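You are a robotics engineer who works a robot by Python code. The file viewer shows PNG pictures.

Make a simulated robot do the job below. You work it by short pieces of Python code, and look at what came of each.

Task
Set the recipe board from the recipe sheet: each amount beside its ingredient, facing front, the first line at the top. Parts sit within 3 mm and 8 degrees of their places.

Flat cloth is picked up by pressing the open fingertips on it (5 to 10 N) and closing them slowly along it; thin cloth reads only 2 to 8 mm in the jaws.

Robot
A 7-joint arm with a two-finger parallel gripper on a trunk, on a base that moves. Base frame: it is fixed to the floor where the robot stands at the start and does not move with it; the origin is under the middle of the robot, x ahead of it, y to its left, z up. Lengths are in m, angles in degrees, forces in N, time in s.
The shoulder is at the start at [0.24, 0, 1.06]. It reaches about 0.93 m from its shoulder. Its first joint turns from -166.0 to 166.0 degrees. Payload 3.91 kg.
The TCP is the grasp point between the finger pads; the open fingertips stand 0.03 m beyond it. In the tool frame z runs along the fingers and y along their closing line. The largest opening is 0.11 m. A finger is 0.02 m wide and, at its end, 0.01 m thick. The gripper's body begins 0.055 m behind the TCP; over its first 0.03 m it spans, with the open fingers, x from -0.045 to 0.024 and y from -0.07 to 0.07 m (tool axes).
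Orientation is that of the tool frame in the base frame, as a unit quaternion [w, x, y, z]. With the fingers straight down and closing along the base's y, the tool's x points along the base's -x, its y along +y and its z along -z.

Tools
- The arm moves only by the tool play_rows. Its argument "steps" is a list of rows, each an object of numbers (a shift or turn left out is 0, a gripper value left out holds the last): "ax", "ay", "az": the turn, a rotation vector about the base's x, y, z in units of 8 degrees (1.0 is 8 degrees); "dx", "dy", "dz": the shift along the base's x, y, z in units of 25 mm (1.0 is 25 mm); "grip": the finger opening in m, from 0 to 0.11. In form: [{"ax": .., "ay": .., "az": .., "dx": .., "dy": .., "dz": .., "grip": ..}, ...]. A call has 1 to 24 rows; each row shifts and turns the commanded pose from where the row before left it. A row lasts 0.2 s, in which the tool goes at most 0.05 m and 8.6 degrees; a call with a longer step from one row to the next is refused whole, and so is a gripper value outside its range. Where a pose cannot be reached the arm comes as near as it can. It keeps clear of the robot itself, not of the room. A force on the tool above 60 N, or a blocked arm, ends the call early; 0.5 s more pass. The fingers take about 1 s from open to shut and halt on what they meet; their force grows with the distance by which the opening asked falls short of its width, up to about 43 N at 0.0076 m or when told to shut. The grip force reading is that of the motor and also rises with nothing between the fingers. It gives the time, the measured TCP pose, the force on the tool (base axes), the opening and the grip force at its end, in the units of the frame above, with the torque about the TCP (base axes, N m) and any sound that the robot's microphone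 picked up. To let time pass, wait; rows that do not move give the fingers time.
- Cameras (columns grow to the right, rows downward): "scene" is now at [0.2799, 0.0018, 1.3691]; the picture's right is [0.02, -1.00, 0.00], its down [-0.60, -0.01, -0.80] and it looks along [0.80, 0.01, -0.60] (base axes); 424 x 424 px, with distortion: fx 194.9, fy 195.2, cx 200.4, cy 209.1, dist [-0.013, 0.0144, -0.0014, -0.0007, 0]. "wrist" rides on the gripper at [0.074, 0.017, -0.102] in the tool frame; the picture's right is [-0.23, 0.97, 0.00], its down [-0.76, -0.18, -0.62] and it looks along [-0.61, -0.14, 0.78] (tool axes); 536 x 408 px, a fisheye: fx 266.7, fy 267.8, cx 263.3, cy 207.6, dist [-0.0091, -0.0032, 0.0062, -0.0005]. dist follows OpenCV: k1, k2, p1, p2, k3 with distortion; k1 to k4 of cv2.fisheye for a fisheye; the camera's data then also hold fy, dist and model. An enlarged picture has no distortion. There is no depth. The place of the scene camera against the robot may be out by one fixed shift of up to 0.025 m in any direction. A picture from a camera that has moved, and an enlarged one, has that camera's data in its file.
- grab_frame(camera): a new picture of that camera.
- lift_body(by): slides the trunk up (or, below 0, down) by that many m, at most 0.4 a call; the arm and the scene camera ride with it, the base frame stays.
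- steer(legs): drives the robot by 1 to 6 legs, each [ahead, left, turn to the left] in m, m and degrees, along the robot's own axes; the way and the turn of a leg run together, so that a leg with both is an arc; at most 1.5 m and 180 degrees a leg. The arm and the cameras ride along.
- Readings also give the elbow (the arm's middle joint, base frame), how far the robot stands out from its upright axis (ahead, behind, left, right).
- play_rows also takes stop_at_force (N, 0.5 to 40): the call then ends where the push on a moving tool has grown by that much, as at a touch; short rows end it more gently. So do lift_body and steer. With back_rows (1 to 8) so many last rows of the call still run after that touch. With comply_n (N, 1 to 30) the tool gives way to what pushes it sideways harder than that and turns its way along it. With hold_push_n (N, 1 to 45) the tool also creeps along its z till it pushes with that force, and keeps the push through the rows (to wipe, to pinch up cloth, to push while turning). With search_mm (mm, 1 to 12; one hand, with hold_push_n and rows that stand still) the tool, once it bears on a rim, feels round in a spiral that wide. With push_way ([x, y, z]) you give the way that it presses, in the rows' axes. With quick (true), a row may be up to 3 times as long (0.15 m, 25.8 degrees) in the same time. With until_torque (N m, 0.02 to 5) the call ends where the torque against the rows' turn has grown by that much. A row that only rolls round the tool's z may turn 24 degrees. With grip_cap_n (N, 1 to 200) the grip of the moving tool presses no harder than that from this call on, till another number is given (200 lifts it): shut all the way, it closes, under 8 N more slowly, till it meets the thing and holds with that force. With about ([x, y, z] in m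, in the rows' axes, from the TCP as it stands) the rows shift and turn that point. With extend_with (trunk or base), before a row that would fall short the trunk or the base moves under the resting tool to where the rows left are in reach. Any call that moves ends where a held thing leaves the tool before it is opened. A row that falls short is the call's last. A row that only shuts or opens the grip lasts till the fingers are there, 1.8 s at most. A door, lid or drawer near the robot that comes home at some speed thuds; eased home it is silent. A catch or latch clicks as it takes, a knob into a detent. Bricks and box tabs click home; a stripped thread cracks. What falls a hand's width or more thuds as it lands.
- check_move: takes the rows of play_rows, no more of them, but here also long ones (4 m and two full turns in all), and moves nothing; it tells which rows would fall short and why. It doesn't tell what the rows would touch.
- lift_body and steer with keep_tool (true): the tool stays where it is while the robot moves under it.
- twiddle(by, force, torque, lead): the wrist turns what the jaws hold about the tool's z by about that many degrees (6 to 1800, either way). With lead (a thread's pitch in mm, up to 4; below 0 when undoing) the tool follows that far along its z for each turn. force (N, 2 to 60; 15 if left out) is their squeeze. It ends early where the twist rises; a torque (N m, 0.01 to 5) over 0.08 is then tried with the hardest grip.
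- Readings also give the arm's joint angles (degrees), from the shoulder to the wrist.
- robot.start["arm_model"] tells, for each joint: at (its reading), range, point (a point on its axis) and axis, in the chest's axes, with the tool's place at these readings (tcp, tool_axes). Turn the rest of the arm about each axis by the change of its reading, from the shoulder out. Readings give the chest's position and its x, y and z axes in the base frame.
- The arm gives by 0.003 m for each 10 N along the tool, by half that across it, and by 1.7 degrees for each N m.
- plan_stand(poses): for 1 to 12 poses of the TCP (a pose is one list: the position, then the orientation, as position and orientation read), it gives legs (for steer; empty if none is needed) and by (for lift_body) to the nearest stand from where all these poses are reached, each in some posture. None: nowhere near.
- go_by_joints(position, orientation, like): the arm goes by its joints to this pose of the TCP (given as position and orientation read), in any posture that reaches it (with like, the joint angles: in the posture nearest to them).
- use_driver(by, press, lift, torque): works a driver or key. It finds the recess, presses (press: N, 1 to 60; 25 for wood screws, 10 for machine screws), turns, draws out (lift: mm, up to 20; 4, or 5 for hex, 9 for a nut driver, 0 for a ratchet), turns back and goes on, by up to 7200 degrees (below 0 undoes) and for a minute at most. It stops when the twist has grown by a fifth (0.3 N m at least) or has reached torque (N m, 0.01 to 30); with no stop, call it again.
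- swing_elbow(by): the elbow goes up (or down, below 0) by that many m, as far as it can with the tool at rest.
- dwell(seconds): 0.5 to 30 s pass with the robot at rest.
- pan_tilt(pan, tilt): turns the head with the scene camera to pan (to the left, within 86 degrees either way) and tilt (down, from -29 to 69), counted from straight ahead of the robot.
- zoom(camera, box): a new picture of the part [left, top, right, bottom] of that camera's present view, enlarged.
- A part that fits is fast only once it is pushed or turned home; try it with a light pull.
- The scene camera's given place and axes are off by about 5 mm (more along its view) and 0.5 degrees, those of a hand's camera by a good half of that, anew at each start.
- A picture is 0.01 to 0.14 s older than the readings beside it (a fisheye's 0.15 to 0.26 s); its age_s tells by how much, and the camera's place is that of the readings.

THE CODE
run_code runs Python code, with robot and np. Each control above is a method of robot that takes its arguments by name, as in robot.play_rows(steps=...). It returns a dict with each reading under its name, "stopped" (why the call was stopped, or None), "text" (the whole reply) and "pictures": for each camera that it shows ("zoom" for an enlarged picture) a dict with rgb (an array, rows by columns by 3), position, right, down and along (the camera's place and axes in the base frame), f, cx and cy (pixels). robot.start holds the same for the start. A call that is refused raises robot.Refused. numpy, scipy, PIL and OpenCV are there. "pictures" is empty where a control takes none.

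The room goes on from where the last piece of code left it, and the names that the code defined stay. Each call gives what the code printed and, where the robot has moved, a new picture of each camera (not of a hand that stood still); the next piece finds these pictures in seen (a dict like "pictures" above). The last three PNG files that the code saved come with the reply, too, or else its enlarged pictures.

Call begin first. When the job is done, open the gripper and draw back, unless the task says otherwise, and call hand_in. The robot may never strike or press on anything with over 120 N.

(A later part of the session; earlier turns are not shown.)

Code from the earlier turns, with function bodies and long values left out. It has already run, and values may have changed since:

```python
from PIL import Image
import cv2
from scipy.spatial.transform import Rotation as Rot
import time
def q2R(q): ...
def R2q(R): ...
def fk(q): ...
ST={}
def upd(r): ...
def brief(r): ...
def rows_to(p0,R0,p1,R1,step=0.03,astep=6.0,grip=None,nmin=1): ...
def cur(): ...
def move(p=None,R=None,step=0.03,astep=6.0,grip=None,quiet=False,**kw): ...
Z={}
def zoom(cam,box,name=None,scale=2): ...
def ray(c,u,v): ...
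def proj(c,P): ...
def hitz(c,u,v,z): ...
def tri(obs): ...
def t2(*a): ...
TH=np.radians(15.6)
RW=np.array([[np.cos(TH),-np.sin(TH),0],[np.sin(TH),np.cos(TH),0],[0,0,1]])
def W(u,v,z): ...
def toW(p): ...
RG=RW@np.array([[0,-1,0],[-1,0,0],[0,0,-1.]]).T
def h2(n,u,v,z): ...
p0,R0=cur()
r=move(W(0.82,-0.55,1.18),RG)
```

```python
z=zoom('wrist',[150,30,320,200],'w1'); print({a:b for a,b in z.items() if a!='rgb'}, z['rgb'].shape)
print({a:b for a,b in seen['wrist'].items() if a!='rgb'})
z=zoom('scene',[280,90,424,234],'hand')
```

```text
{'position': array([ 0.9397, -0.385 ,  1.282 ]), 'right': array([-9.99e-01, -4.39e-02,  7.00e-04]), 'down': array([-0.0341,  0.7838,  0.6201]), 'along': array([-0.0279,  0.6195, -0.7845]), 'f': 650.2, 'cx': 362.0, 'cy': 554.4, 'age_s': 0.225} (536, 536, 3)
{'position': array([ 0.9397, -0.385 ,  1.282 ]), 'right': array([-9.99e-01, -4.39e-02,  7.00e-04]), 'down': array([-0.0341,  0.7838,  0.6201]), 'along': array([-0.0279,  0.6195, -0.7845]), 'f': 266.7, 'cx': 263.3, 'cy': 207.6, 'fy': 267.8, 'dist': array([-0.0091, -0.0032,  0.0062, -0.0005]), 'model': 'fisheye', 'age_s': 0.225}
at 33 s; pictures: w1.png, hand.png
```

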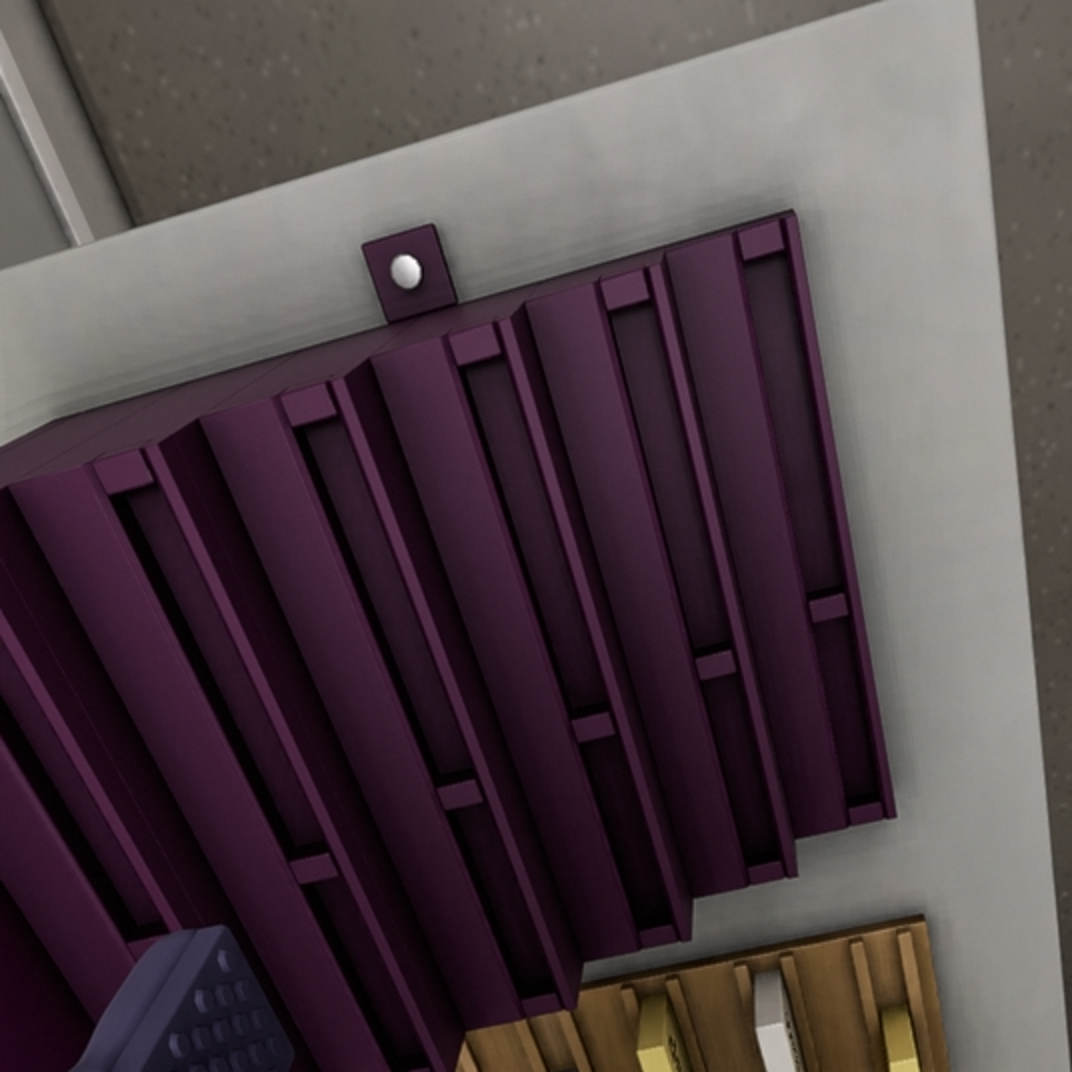

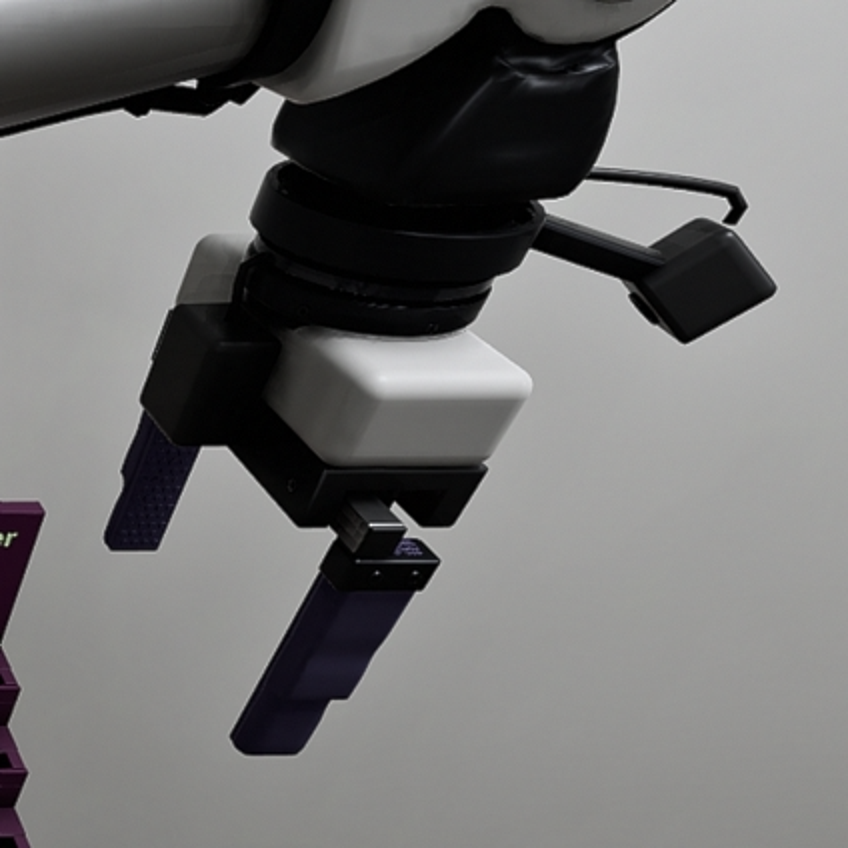

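```python
VIEWS=[]
def Rz(a): return Rot.from_euler('z',a,degrees=True).as_matrix()
def Rw(axis,a): return Rot.from_rotvec(RW@np.array(axis,float)*np.radians(a)).as_matrix()
def settle(t=0.5): return upd(robot.dwell(seconds=t))
def zoom_at(P,half,name=None,cam='wrist',c=None,scale=2):
    if c is None: c=robot.grab_frame(camera=cam)['pictures'][cam]
    u,v=proj(c,P)[0]; H,Wd=c['rgb'].shape[:2]
    u=min(max(u,half),Wd-half); v=min(max(v,half),H-half)
    z=zoom(cam,[u-half,v-half,u+half,v+half],name,scale)
    z['tcp']=np.array(ST['position']); z['q']=list(ST['orientation'])
    return z
def survey(tag,p,R,target,half=95):
    r=move(p,R,quiet=True)
    if r['stopped'] or 'out of reach' in r['text']: brief(r)
    settle()
    c=robot.grab_frame(camera='wrist')['pictures']['wrist']
    z=zoom_at(target,half,c=c); z['tag']=tag; z['full']=c
    VIEWS.append(z); print(tag,toW(ST['position']).round(4),ST['joint angles'],np.round(ST['elbow'],3))
    return z
def sheet(ims,name,cols=2):
    ims=list(ims)
    while len(ims)%cols: ims.append(np.zeros_like(ims[0]))
    Image.fromarray(np.vstack([np.hstack(ims[i:i+cols]) for i in range(0,len(ims),cols)])).save(name)
BC=W(0.88,-0.5,0.90); RC=W(0.88,-0.18,0.85)
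survey('b0',W(0.86,-0.53,1.14),RG,BC)
survey('b-90',W(0.83,-0.50,1.14),Rz(-90)@RG,BC)
survey('b-160',W(0.86,-0.48,1.14),Rz(-160)@RG,BC)
survey('r-160',W(0.87,-0.16,1.12),Rz(-160)@RG,RC)
sheet([v['rgb'] for v in VIEWS],'a.png')
```

```text
b0 [ 0.8621 -0.5304  1.1388] [-25.2, 110.0, 76.2, 98.2, 67.9, 100.3, 12.4] [0.779 0.012 1.271]
b-90 [ 0.8312 -0.5008  1.1404] [-30.2, 105.0, 69.5, 106.7, 69.3, 104.4, 97.8] [0.767 0.045 1.245]
b-160 [ 0.8608 -0.4794  1.1406] [-30.4, 101.3, 67.5, 102.6, 73.2, 109.1, 172.5] [0.771 0.051 1.22 ]
pos [0.9507, -0.2043, 1.139] q [-0.001, 0.458, 0.889, 0.001] F [-0.1, 0.0, 0.4] T [-0.05, 0.0, -0.01] gap 0.1099 gf 0.0 stopped None
   ! out of reach, approached as far as the arm can: row 2 (row 2: joint 6, 7 at its end (1 is at the shoulder); short by 0.03 m and 0.0 degrees)
   ! joints allow a turn about the tool's z of: [0.0, -350.0]
r-160 [ 0.8607 -0.4526  1.1391] [-31.8, 95.0, 62.7, 104.9, 77.1, 115.0, 172.6] [0.77  0.064 1.184]
at 43 s; pictures: scene, wrist, a.png
```

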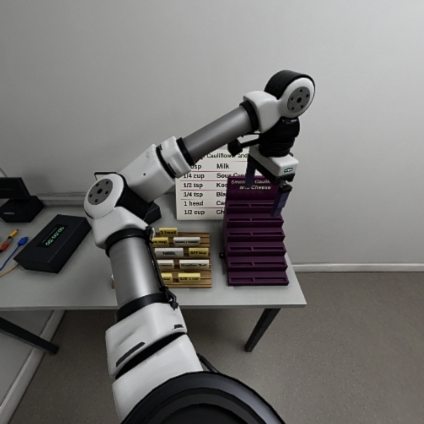

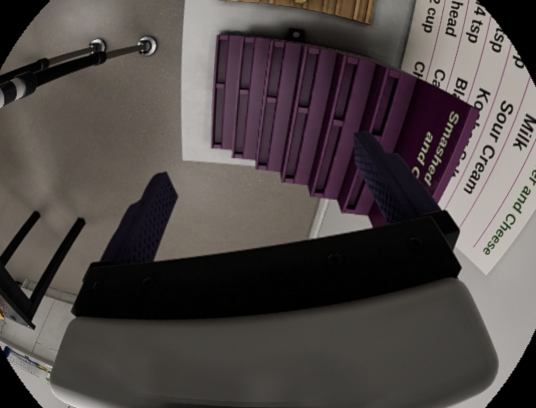

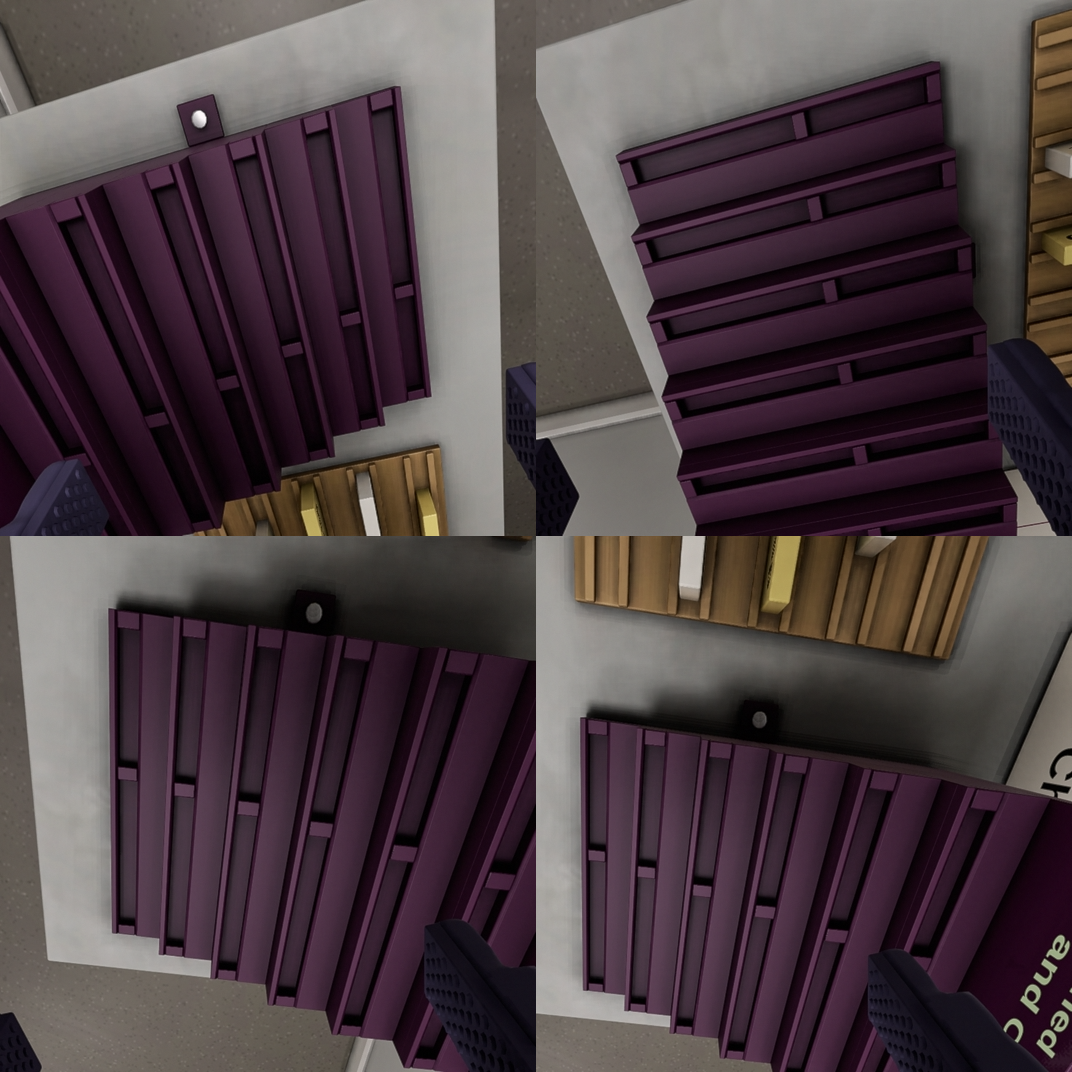

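```python
move(W(0.86,-0.48,1.14),Rz(-80)@RG,quiet=True)
r=upd(robot.swing_elbow(by=0.12)); print(r['joint angles'],r['elbow'])
survey('r-90',W(0.85,-0.19,1.10),Rz(-90)@RG,RC,110)
survey('r0',W(0.87,-0.19,1.10),RG,RC,110)
survey('r+90',W(0.89,-0.18,1.10),Rz(90)@RG,RC,110)
survey('r+150',W(0.88,-0.17,1.10),Rz(150)@RG,RC,110)
sheet([v['rgb'] for v in VIEWS[-4:]],'a.png')
```

```text
[-37.0, 123.5, 83.4, 103.5, 56.4, 88.0, 102.2] [0.7132, 0.0356, 1.3387]
r-90 [ 0.8487 -0.1899  1.0996] [-75.2, 105.9, 74.7, 112.2, 69.3, 97.6, 139.1] [0.533 0.162 1.243]
r0 [ 0.8718 -0.1894  1.1003] [-73.0, 111.3, 80.1, 107.5, 66.4, 92.6, 53.0] [0.546 0.153 1.276]
r+90 [ 0.8897 -0.1805  1.1014] [-71.1, 110.8, 81.3, 103.6, 67.5, 93.2, -34.7] [0.556 0.155 1.276]
r+150 [ 0.8803 -0.1708  1.0988] [-73.8, 111.8, 81.4, 105.2, 66.7, 92.1, -93.6] [0.541 0.155 1.278]
at 61 s; pictures: scene, wrist, a.png
```

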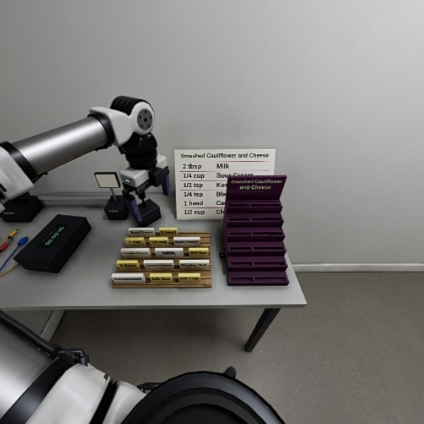

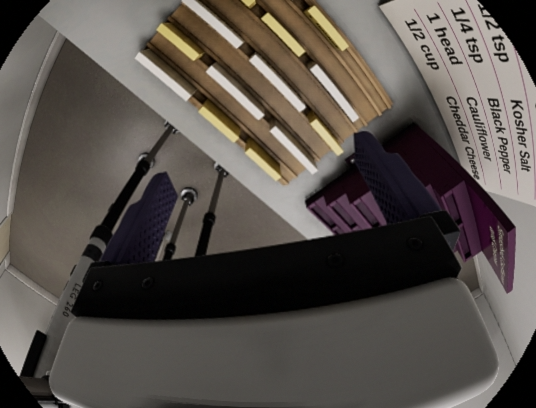

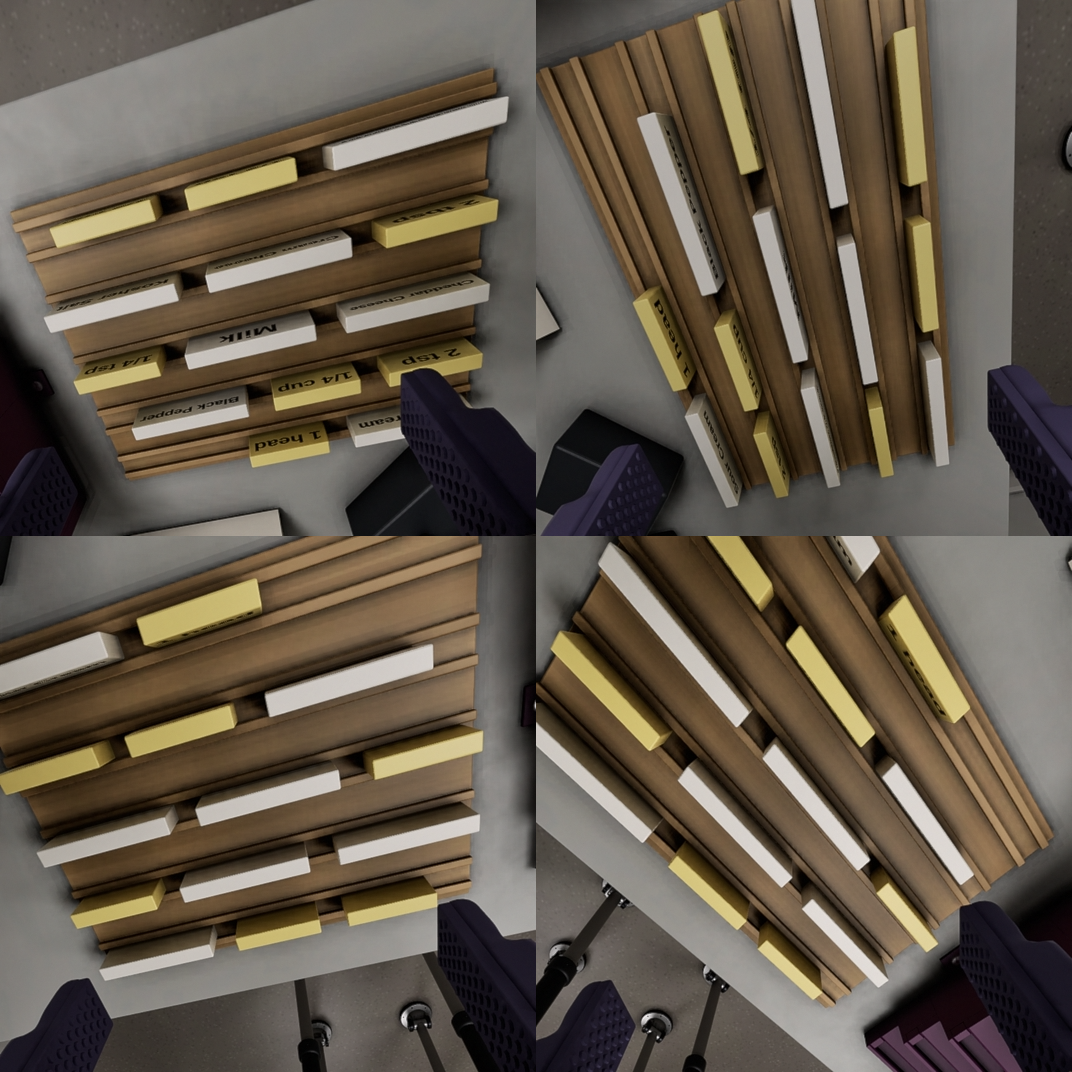

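```python
move(W(0.87,-0.19,1.10),RG,quiet=True)
survey('rt1',W(0.87,-0.13,1.08),Rw([1,0,0],-30)@RG,RC,110)
survey('rt2',W(0.87,-0.30,1.06),Rw([1,0,0],20)@RG,RC,110)
survey('rt3',W(0.80,-0.2,1.06),Rw([0,1,0],-25)@RG,RC,110)
survey('rn',W(0.87,-0.22,0.98),RG,RC,140)
sheet([v['rgb'] for v in VIEWS[-4:]],'a.png')
```

```text
rt1 [ 0.8693 -0.1294  1.0808] [-79.8, 89.0, 71.7, 97.2, 60.2, 97.4, 65.7] [0.501 0.185 1.145]
rt2 [ 0.8703 -0.2984  1.0587] [-51.6, 112.7, 87.3, 113.6, 77.6, 100.9, 29.1] [0.664 0.115 1.28 ]
rt3 [ 0.802  -0.2017  1.0611] [-91.8, 97.4, 71.5, 139.4, 90.3, 80.2, 39.5] [0.428 0.171 1.195]
rn [ 0.8676 -0.2202  0.9801] [-70.0, 97.9, 88.0, 115.8, 81.9, 88.0, 43.9] [0.563 0.172 1.191]
at 76 s; pictures: scene, wrist, a.png
```

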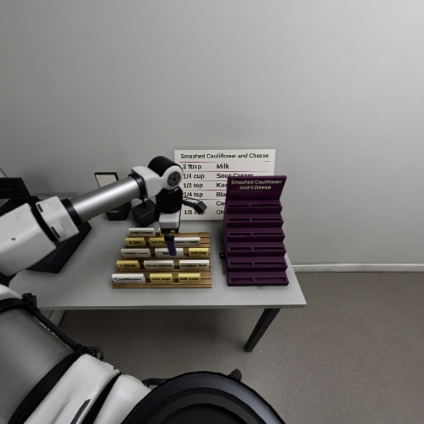

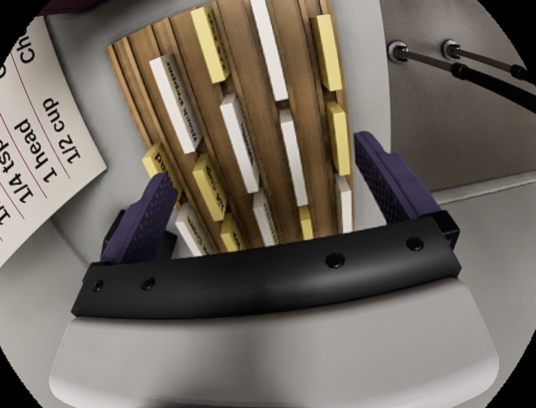

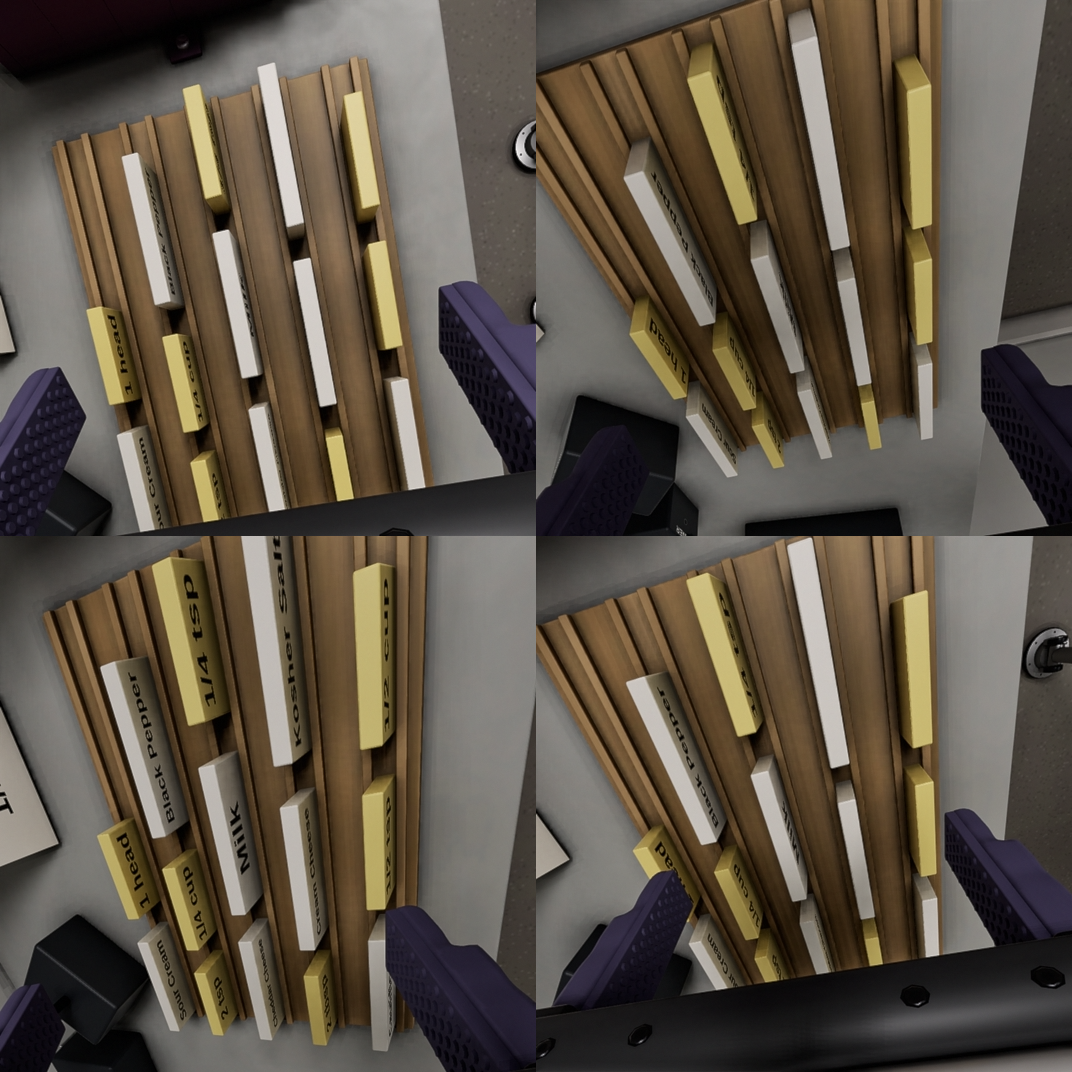

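```python
import pickle
pickle.dump((VIEWS,Z),open('views.pkl','wb'))
TP={'Sour Cream':(277,217),'1 head':(480,216),'2 tsp':(224,291),'1/4 cup':(407,290),'Black Pepper':(620,289),'Cheddar Cheese':(229,374),'Milk':(484,372),'1/4 tsp':(709,370),'2 tbsp':(169,465),'Cream Cheese':(405,463),'Kosher Salt':(676,462),'Cauliflower':(172,567),'1/2 tsp':(423,565),'1/2 cup':(638,563)}
NAMES=list(TP)
def islong(n): return not n[0].isdigit()
T0={n:h2('r1',*TP[n],0.859) for n in TP}
for n in T0: print(n,T0[n].round(4))
print(h2('r1',52,579,0.859),h2('r1',290,577,0.859),h2('r1',57,556,0.859),h2('r1',556,575,0.859),h2('r1',720,574,0.859),h2('r1',720,552,0.859))
def rect(c,L,T,yaw=0):
    R=Rz(yaw); return np.array([c+R@np.array([a*T/2,b*L/2,0]) for a,b in [(-1,-1),(-1,1),(1,1),(1,-1)]])
def draw(view,polys,s=2,col=(255,0,0),closed=True,im=None):
    if im is None: im=cv2.resize(view['rgb'],None,fx=s,fy=s,interpolation=cv2.INTER_CUBIC)
    for P in polys:
        uv=(proj(view,np.array(P)@RW.T)+.5)*s-.5
        if np.abs(uv).max()>1e4: continue
        cv2.polylines(im,[np.round(uv*16).astype(np.int32)],closed,col,1,cv2.LINE_AA,4)
    return im
polys=[rect(T0[n],0.103 if islong(n) else 0.071,0.011) for n in T0]
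sheet([draw(VIEWS[i],polys,1) for i in (4,5,6,7)],'a.png')
```

```text
Sour Cream [ 0.9985 -0.0716  0.859 ]
1 head [ 0.9989 -0.1791  0.859 ]
2 tsp [ 0.9482 -0.056   0.859 ]
1/4 cup [ 0.9486 -0.1482  0.859 ]
Black Pepper [ 0.949  -0.2558  0.859 ]
Cheddar Cheese [ 0.8973 -0.0711  0.859 ]
Milk [ 0.8981 -0.193   0.859 ]
1/4 tsp [ 0.899  -0.3009  0.859 ]
2 tbsp [ 0.8471 -0.0563  0.859 ]
Cream Cheese [ 0.8479 -0.1631  0.859 ]
Kosher Salt [ 0.848  -0.2861  0.859 ]
Cauliflower [ 0.7968 -0.0715  0.859 ]
1/2 tsp [ 0.7974 -0.1787  0.859 ]
1/2 cup [ 0.7981 -0.2708  0.859 ]
[ 0.79139008 -0.02198354  0.859     ] [ 0.79202651 -0.12294128  0.859     ] [ 0.8020875  -0.02054217  0.859     ] [ 0.79263106 -0.23607221  0.859     ] [ 0.79289689 -0.30595879  0.859     ] [ 0.80317913 -0.30598035  0.859     ]
at 76 s; pictures: a.png
```

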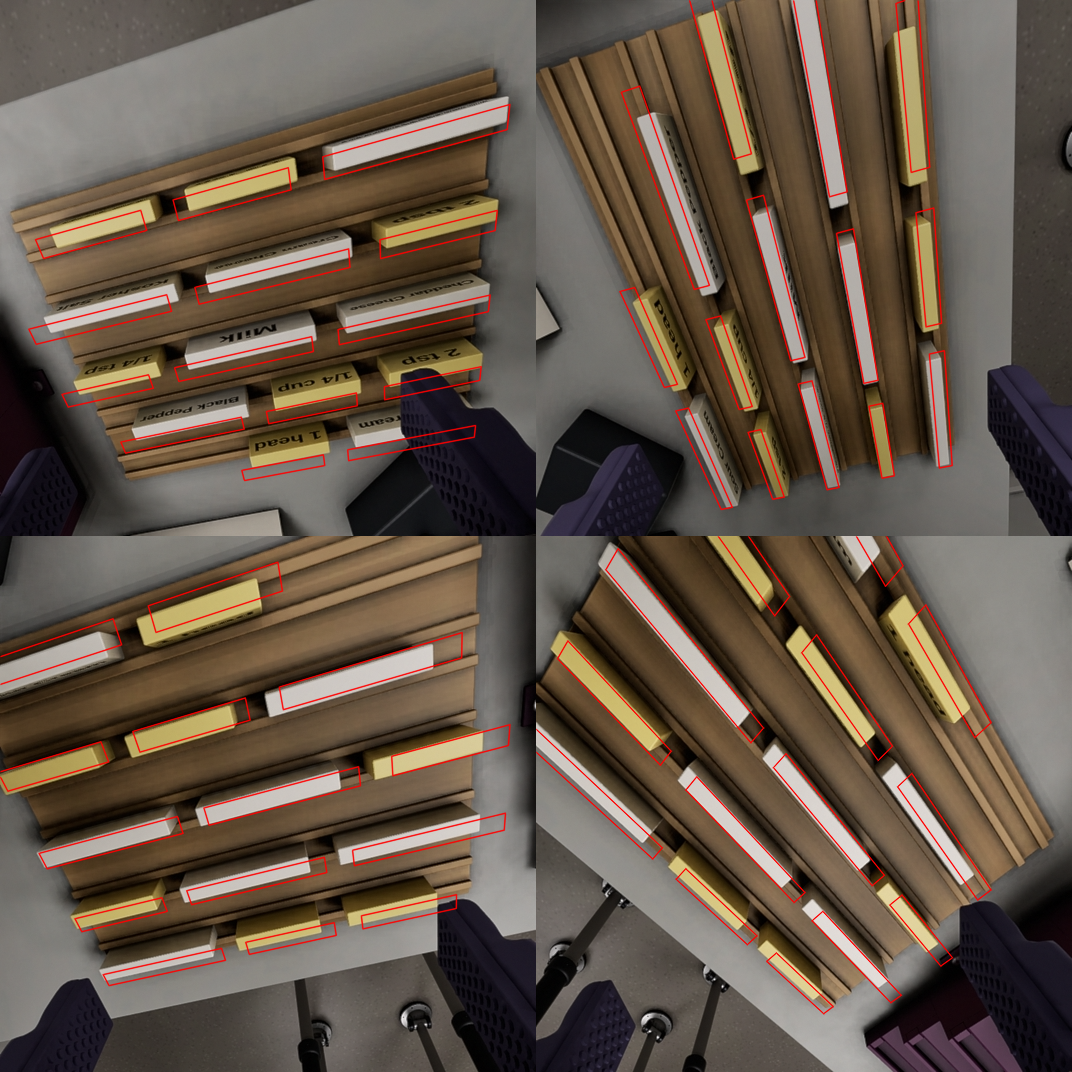

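```python
def tv(*a):
    offs={4:(0,0),5:(536,0),6:(0,536),7:(536,536),8:(0,0),9:(536,0),10:(0,536),11:(536,536),0:(0,0),1:(536,0),2:(0,536),3:(536,536)}
    P,e=tri([(VIEWS[i],u-offs[i][0],v-offs[i][1]) for i,u,v in a]); return toW(P).round(4),np.round(e,4)
print('BP right back',tv((4,135,439),(5,638,117),(6,433,644),(8,122,155),(11,627,681)))
print('BP left back',tv((4,248,414),(5,701,295),(6,265,693),(8,154,305)))
print('1/2cup right front',tv((4,51,227),(5,915,27),(9,932,87)))
print('board FR top', tv((0,400,87),(1,616,155),(2,113,934),(3,584,989)))
print('board FL top', tv((0,431,396),(1,941,62),(2,108,609),(3,581,718)))
print('screw', tv((2,314,613),(3,760,719)))
```

```text
BP right back (array([ 0.9526, -0.2974,  0.8476]), array([0.0031, 0.0012, 0.0024, 0.0028, 0.0002]))
BP left back (array([ 0.9535, -0.1979,  0.8449]), array([0.004 , 0.0018, 0.0023, 0.0031]))
1/2cup right front (array([ 0.7911, -0.2966,  0.848 ]), array([0.0019, 0.0019, 0.0006]))
board FR top (array([ 0.7844, -0.5888,  0.8196]), array([0.0015, 0.0022, 0.0018, 0.0021]))
board FL top (array([ 0.7832, -0.3929,  0.821 ]), array([0.0016, 0.0018, 0.0026, 0.0011]))
screw (array([ 0.9027, -0.3782,  0.793 ]), array([0.0007, 0.0007]))
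at 76 s; pictures: none, as the robot has not moved
```

```python
from scipy.optimize import least_squares
from scipy.ndimage import map_coordinates, gaussian_filter
def corr(view,he,dp=None):
    # apply hand-eye correction (camera frame): he[:3] shift m, he[3:6] rotvec rad
    Rc=np.array([view['right'],view['down'],view['along']]).T
    U,_,Vt=np.linalg.svd(Rc); Rc=U@Vt
    h=np.array(he[:6],float)
    if dp is not None: h=h+dp
    c=dict(view); R2=Rc@Rot.from_rotvec(h[3:6]).as_matrix()
    c['position']=np.array(view['position'])+Rc@h[:3]; c['right'],c['down'],c['along']=R2.T
    if len(he)>6:
        c['f']=view['f']*(1+he[6]); 
        if 'fy' in view: c['fy']=view['fy']*(1+he[6])
    return c
def lum(view,sig=0.7):
    if '_L' not in view:
        view['_L']=gaussian_filter(view['rgb'].astype(float)@np.array([.3,.5,.2]),sig)
    return view['_L']
SG=np.array([[a,b,c] for a in(-1,1) for b in(-1,1) for c in (-1,1)],float)
EDG=[(i,j) for i in range(8) for j in range(i+1,8) if np.sum(SG[i]!=SG[j])==1]
def raybox(o,P,c,R,h):
    # param t of entry for rays o->P (t=1 at P); inf if miss
    ol=(o-c)@R; d=(P-o)@R
    with np.errstate(divide='ignore',invalid='ignore'):
        t1=(-h-ol)/d; t2=(h-ol)/d
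    tn=np.minimum(t1,t2).max(1); tf=np.maximum(t1,t2).min(1)
    return np.where((tn<tf)&(tf>0),tn,np.inf)
def edge_search(Lm,uv,nrm,w,sign=0,tang=None,thr=3):
    s=np.arange(-w,w+.01,0.25)
    tg=np.c_[-nrm[:,1],nrm[:,0]]
    prof=0
    for k in(-1.5,0,1.5):
        xy=uv[:,None,:]+s[None,:,None]*nrm[:,None,:]+k*tg[:,None,:]
        prof=prof+map_coordinates(Lm,[xy[...,1],xy[...,0]],order=1,mode='nearest')/3
    g=np.gradient(prof,0.25,axis=1)
    g=gaussian_filter(g,(0,1.5))
    g=np.abs(g) if np.all(sign==0) else g*np.reshape(sign,(-1,1))
    i=(g*np.exp(-0.5*(s/(1.5*w))**2)).argmax(1); ok=(i>1)&(i<len(s)-2); i=np.clip(i,1,len(s)-2); a=np.arange(len(i))
    g0,g1,g2=g[a,i-1],g[a,i],g[a,i+1]; den=g0-2*g1+g2
    off=np.clip(np.where(np.abs(den)>1e-9,0.5*(g0-g2)/np.where(np.abs(den)>1e-9,den,1),0),-1,1)
    return s[i]+off*.25, ok&(g1>thr), g1
def tile_box(x,k):
    zt,Ls,Ll,T=x[7:11]; u,v,yaw,lean=x[11+4*k:15+4*k]; H=0.026
    R=Rot.from_euler('zy',[yaw,lean]).as_matrix()
    c=np.array([u,v,zt])-R[:,2]*H/2
    return RW@c,RW@R,np.array([T/2,(Ll if islong(NAMES[k]) else Ls)/2,H/2])
RV=list(range(4,12))
x=np.r_[np.zeros(7),0.847,0.07,0.10,0.010,np.array([[T0[n][0]-0.0015,T0[n][1]*0.98+0.0025,0,0] for n in NAMES]).ravel(),np.zeros(6*len(RV))]
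NB=11+4*len(NAMES)
def fingermask(view):
    rgb=gaussian_filter(view['rgb'].astype(float),(1,1,0))
    m=(rgb[...,2]>rgb[...,1]+8)|(rgb.max(2)<28)
    return cv2.dilate(m.astype(np.uint8),np.ones((9,9),np.uint8))>0
FM={i:fingermask(VIEWS[i]) for i in RV}
def collect(x,w):
    obs=[]; boxes=[tile_box(x,k) for k in range(len(NAMES))]
    for n,i in enumerate(RV):
        c=corr(VIEWS[i],x[:7],x[NB+6*n:NB+6*n+6]); o=c['position']
        for k,(bc,R,h) in enumerate(boxes):
            ol=(o-bc)@R; loc=[];dirs=[]
            for a,b in EDG:
                ax=np.where(SG[a]==SG[b])[0]
                if 2 in ax and SG[a][2]<0: continue
                vis=[ol[m]*SG[a][m]>h[m] for m in ax]
                if vis[0]==vis[1]: continue
                Ln=np.linalg.norm((SG[a]-SG[b])*h)
                ts=np.linspace(.1,.9,9) if Ln>0.05 else np.array([.3,.5,.7]) if 2 in ax else np.array([.55,.7,.85])
                for t in ts: loc.append(SG[a]*(1-t)+SG[b]*t); dirs.append((SG[b]-SG[a])/2)
            if not loc: continue
            loc=np.array(loc);dirs=np.array(dirs)
            P=bc+(loc*h)@R.T; uv=proj(c,P); t=proj(c,P+dirs@R.T*1e-3)-uv; ln=np.linalg.norm(t,axis=1); t/=ln[:,None]; nr=np.c_[-t[:,1],t[:,0]]
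            nr*=np.sign(np.sum((uv-proj(c,bc))*nr,1))[:,None]
            ok=(uv>8).all(1)&(uv<527).all(1)&(ln>0.3)
            for k2,(c2,R2,h2_) in enumerate(boxes):
                if k2!=k: ok&=~np.isfinite(raybox(o,P,c2,R2,h2_+0.002))
            ui=np.clip(uv.astype(int),0,535); ok&=~FM[i][ui[:,1],ui[:,0]]
            if not ok.any(): continue
            d,g,_=edge_search(lum(VIEWS[i]),uv[ok],nr[ok],w,-np.ones(ok.sum()),thr=6)
            if g.any(): obs.append((n,k,loc[ok][g],(uv[ok]+d[:,None]*nr[ok])[g],nr[ok][g]))
    return obs
def resid(x,obs,pv):
    boxes=[tile_box(x,k) for k in range(len(NAMES))]; cs=[corr(VIEWS[i],x[:7],x[NB+6*n:NB+6*n+6]) for n,i in enumerate(RV)]
    out=[]
    for n,k,loc,uv,nr in obs:
        bc,R,h=boxes[k]; out.append(np.sum((proj(cs[n],bc+(loc*h)@R.T)-uv)*nr,1))
    pri=np.r_[x[:3]/0.005,x[3:6]/0.01,x[6]/0.003,x[13:NB:4]/0.02,x[14:NB:4]/0.02,(x[NB:].reshape(-1,6)/np.array([1,1,1,2,2,2])/pv).ravel()]
    return np.r_[np.concatenate(out),pri]
t0=time.time()
for w in (12,8,5,3):
    obs=collect(x,w)
    s=least_squares(resid,x,args=(obs,1e-4),loss='soft_l1',f_scale=w/6,x_scale=1e-3,max_nfev=8); x=s.x
    print(w,len(s.fun),np.median(np.abs(s.fun)),x[:3].round(4),np.degrees(x[3:6]).round(2),x[6:11].round(4),time.time()-t0)
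def showfit(idx,name):
    ims=[]
    for i in idx:
        n=RV.index(i); c=corr(VIEWS[i],x[:7],x[NB+6*n:NB+6*n+6])
        polys=[]
        for k in range(len(NAMES)):
            bc,R,h=tile_box(x,k); polys.append((bc+(SG[[1,3,7,5]]*h)@R.T)@RW)
        ims.append(draw(c,polys,1))
    sheet(ims,name)
showfit([4,5,6,7],'a.png'); showfit([8,9,10,11],'b.png')
```

```text
12 1773 0.28098535972454025 [ 0.0031  0.0025 -0.0025] [-0.08 -0.21  0.02] [-0.0016  0.8511  0.069   0.0992  0.0112] 3.170719623565674
8 1823 0.20847257784760284 [ 0.0016  0.0024 -0.0028] [-0.09  0.26 -0.46] [-0.0021  0.8512  0.0691  0.0992  0.0114] 6.110146522521973
5 1813 0.17007397740677996 [ 0.0018  0.0024 -0.003 ] [-0.09  0.22 -0.47] [-0.0012  0.8511  0.0692  0.0993  0.0115] 9.619781255722046
3 1779 0.12273346633034869 [ 0.0023  0.0025 -0.003 ] [-0.07  0.07 -0.28] [-3.000e-04  8.513e-01  6.920e-02  9.930e-02  1.160e-02] 13.006311416625977
at 76 s; pictures: a.png, b.png
```

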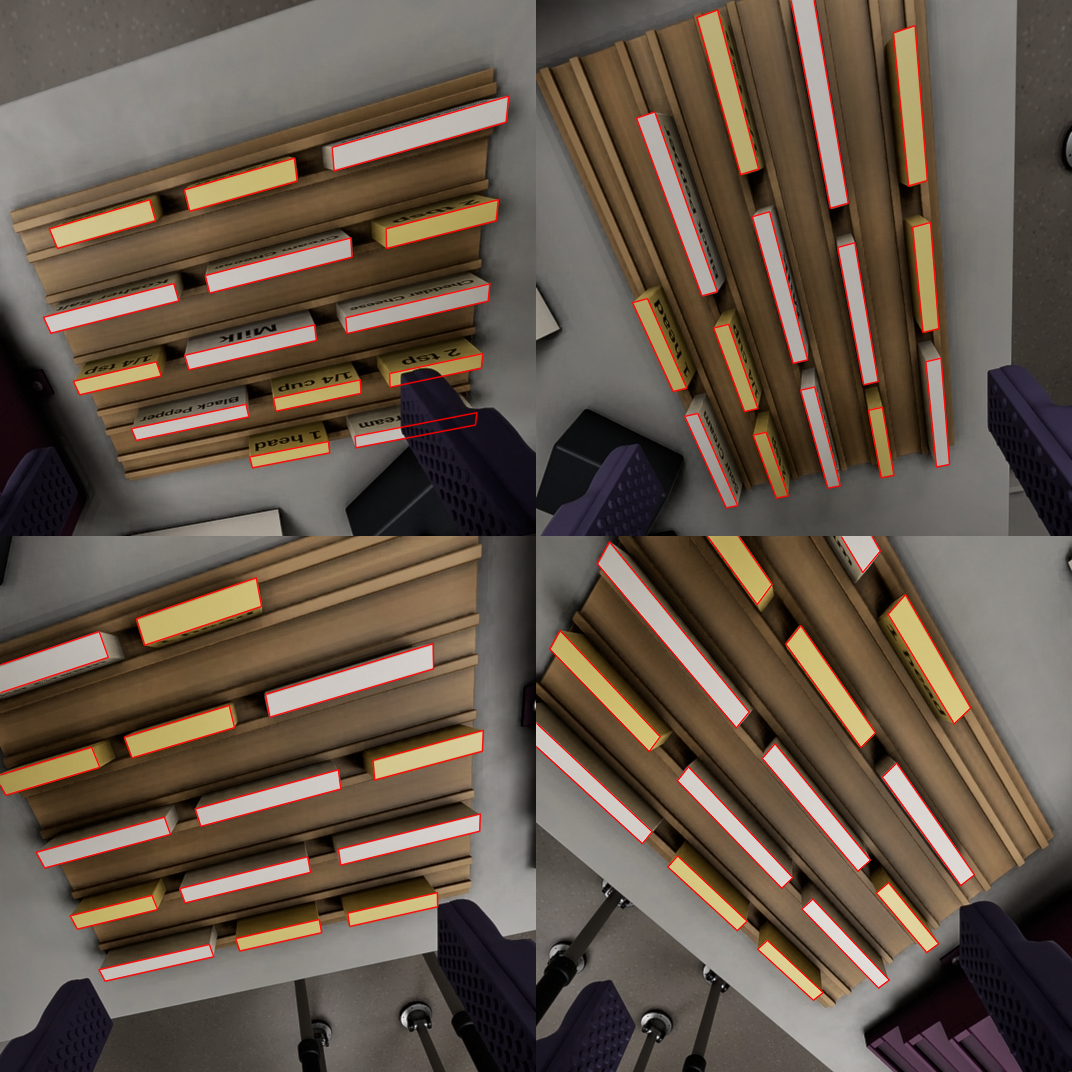

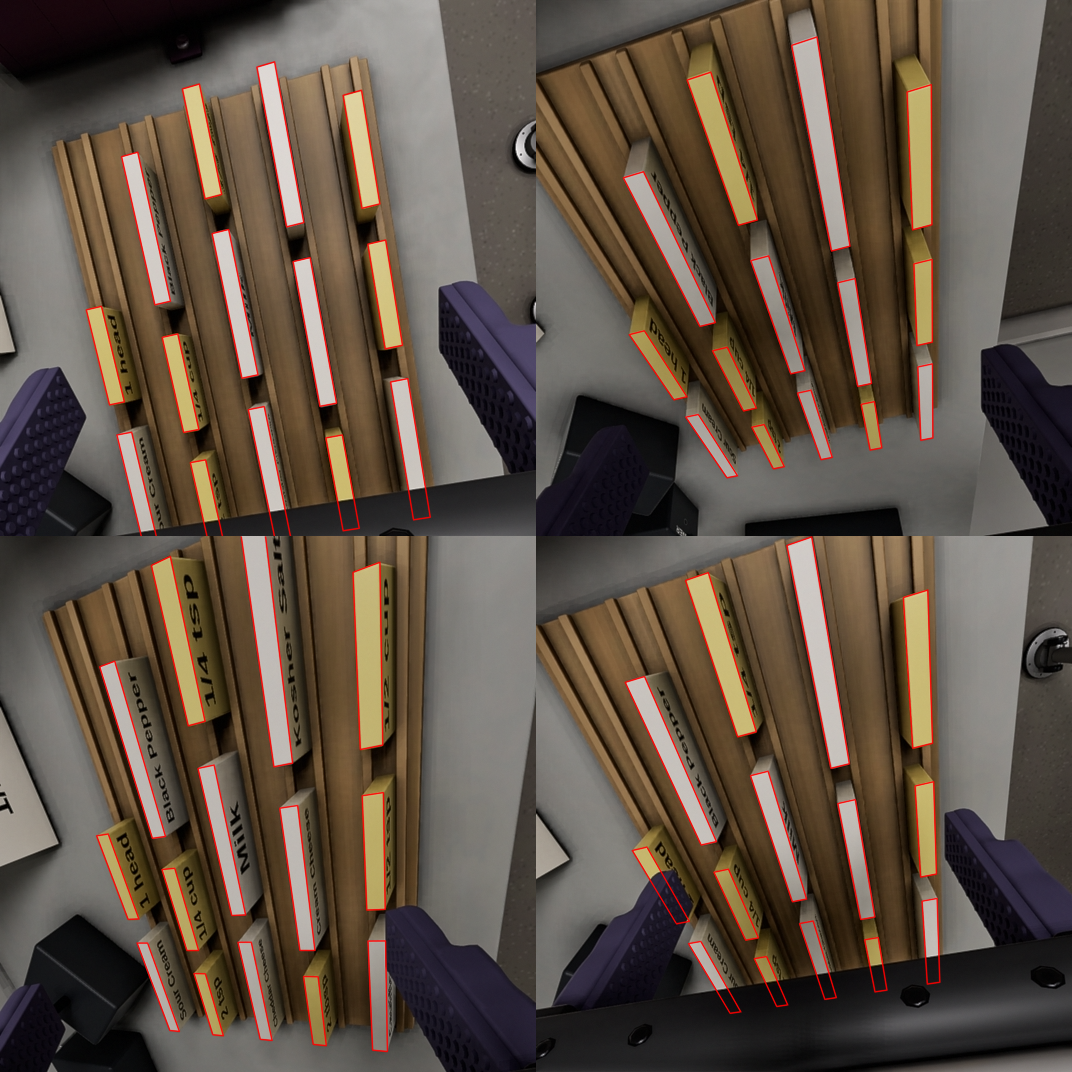

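```python
for w in (3,2,2):
    obs=collect(x,w)
    s=least_squares(resid,x,args=(obs,2e-4),loss='soft_l1',f_scale=0.3,x_scale='jac',max_nfev=25); x=s.x
    print(w,len(s.fun),np.median(np.abs(s.fun)),x[:3].round(4),np.degrees(x[3:6]).round(2),x[6:11].round(4),s.cost)
for k,n in enumerate(NAMES): print(n,x[11+4*k:13+4*k].round(4),np.degrees(x[13+4*k:15+4*k]).round(2))
print((x[NB:].reshape(-1,6)*np.r_[1e3,1e3,1e3,57.3,57.3,57.3]).round(2))
HE=x[:7].copy()
```

```text
3 1770 0.10552754048231691 [ 0.0025  0.0025 -0.0028] [-0.08  0.01 -0.19] [0.     0.8516 0.0691 0.0992 0.0116] 54.71792793847444
2 1753 0.10256371053731544 [ 0.0025  0.0025 -0.0028] [-0.07  0.01 -0.18] [-0.      0.8516  0.0692  0.0992  0.0116] 43.55190009132827
2 1753 0.10236742598359307 [ 0.0025  0.0025 -0.0028] [-0.07  0.01 -0.18] [-0.      0.8516  0.0692  0.0992  0.0116] 43.44302739753218
Sour Cream [ 0.9949 -0.0625] [0.25 0.21]
1 head [ 0.9956 -0.1693] [ 0.39 -0.05]
2 tsp [ 0.9448 -0.0478] [ 0.42 -0.05]
1/4 cup [ 0.9455 -0.1397] [ 0.42 -0.05]
Black Pepper [ 0.9463 -0.2466] [0.39 0.1 ]
Cheddar Cheese [ 0.895  -0.0632] [ 0.43 -0.17]
Milk [ 0.8959 -0.185 ] [ 0.43 -0.13]
1/4 tsp [ 0.8967 -0.2918] [ 0.46 -0.51]
2 tbsp [ 0.845  -0.0486] [ 0.43 -0.08]
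Cream Cheese [ 0.8458 -0.1555] [0.45 0.24]
Kosher Salt [ 0.8468 -0.2773] [ 0.44 -0.04]
Cauliflower [ 0.7952 -0.064 ] [0.46 0.03]
1/2 tsp [ 0.7961 -0.1708] [ 0.45 -0.01]
1/2 cup [ 0.7968 -0.2628] [ 0.55 -0.24]
[[ 0.13  0.17  0.07 -0.02  0.    0.01]
 [ 0.19 -1.41 -0.02  0.    0.    0.01]
 [-0.08 -0.03 -0.02  0.   -0.   -0.  ]
 [-0.53  0.52 -0.04 -0.   -0.   -0.05]
 [ 0.71 -0.84  0.06  0.01  0.02 -0.  ]
 [-1.18  0.21 -0.   -0.06 -0.04 -0.  ]
 [ 0.04 -0.68 -0.56  0.01  0.    0.  ]
 [-0.04  0.04  0.08 -0.   -0.01  0.  ]]
at 76 s; pictures: none, as the robot has not moved
```

```python
move(W(0.85,-0.25,1.10),RG,quiet=True)
survey('bA',W(0.85,-0.47,1.10),RG,W(0.88,-0.5,0.88),100)
survey('bB',W(0.82,-0.50,0.98),RG,W(0.82,-0.5,0.84),100)
c=VIEWS[-1]['full']
zoom_at(W(0.795,-0.575,0.824),30,'c1',c=c)
zoom_at(W(0.835,-0.475,0.854),35,'c2',c=c)
sheet([v['rgb'] for v in VIEWS[-2:]],'a.png')
```

```text
bA [ 0.8496 -0.4684  1.098 ] [-37.1, 110.1, 79.0, 109.4, 67.6, 93.4, 14.9] [0.732 0.068 1.272]
bB [ 0.8192 -0.5019  0.9796] [-32.7, 103.5, 90.9, 117.9, 78.6, 82.8, 5.3] [0.761 0.058 1.222]
at 82 s; pictures: scene, wrist, c1.png, c2.png, a.png
```

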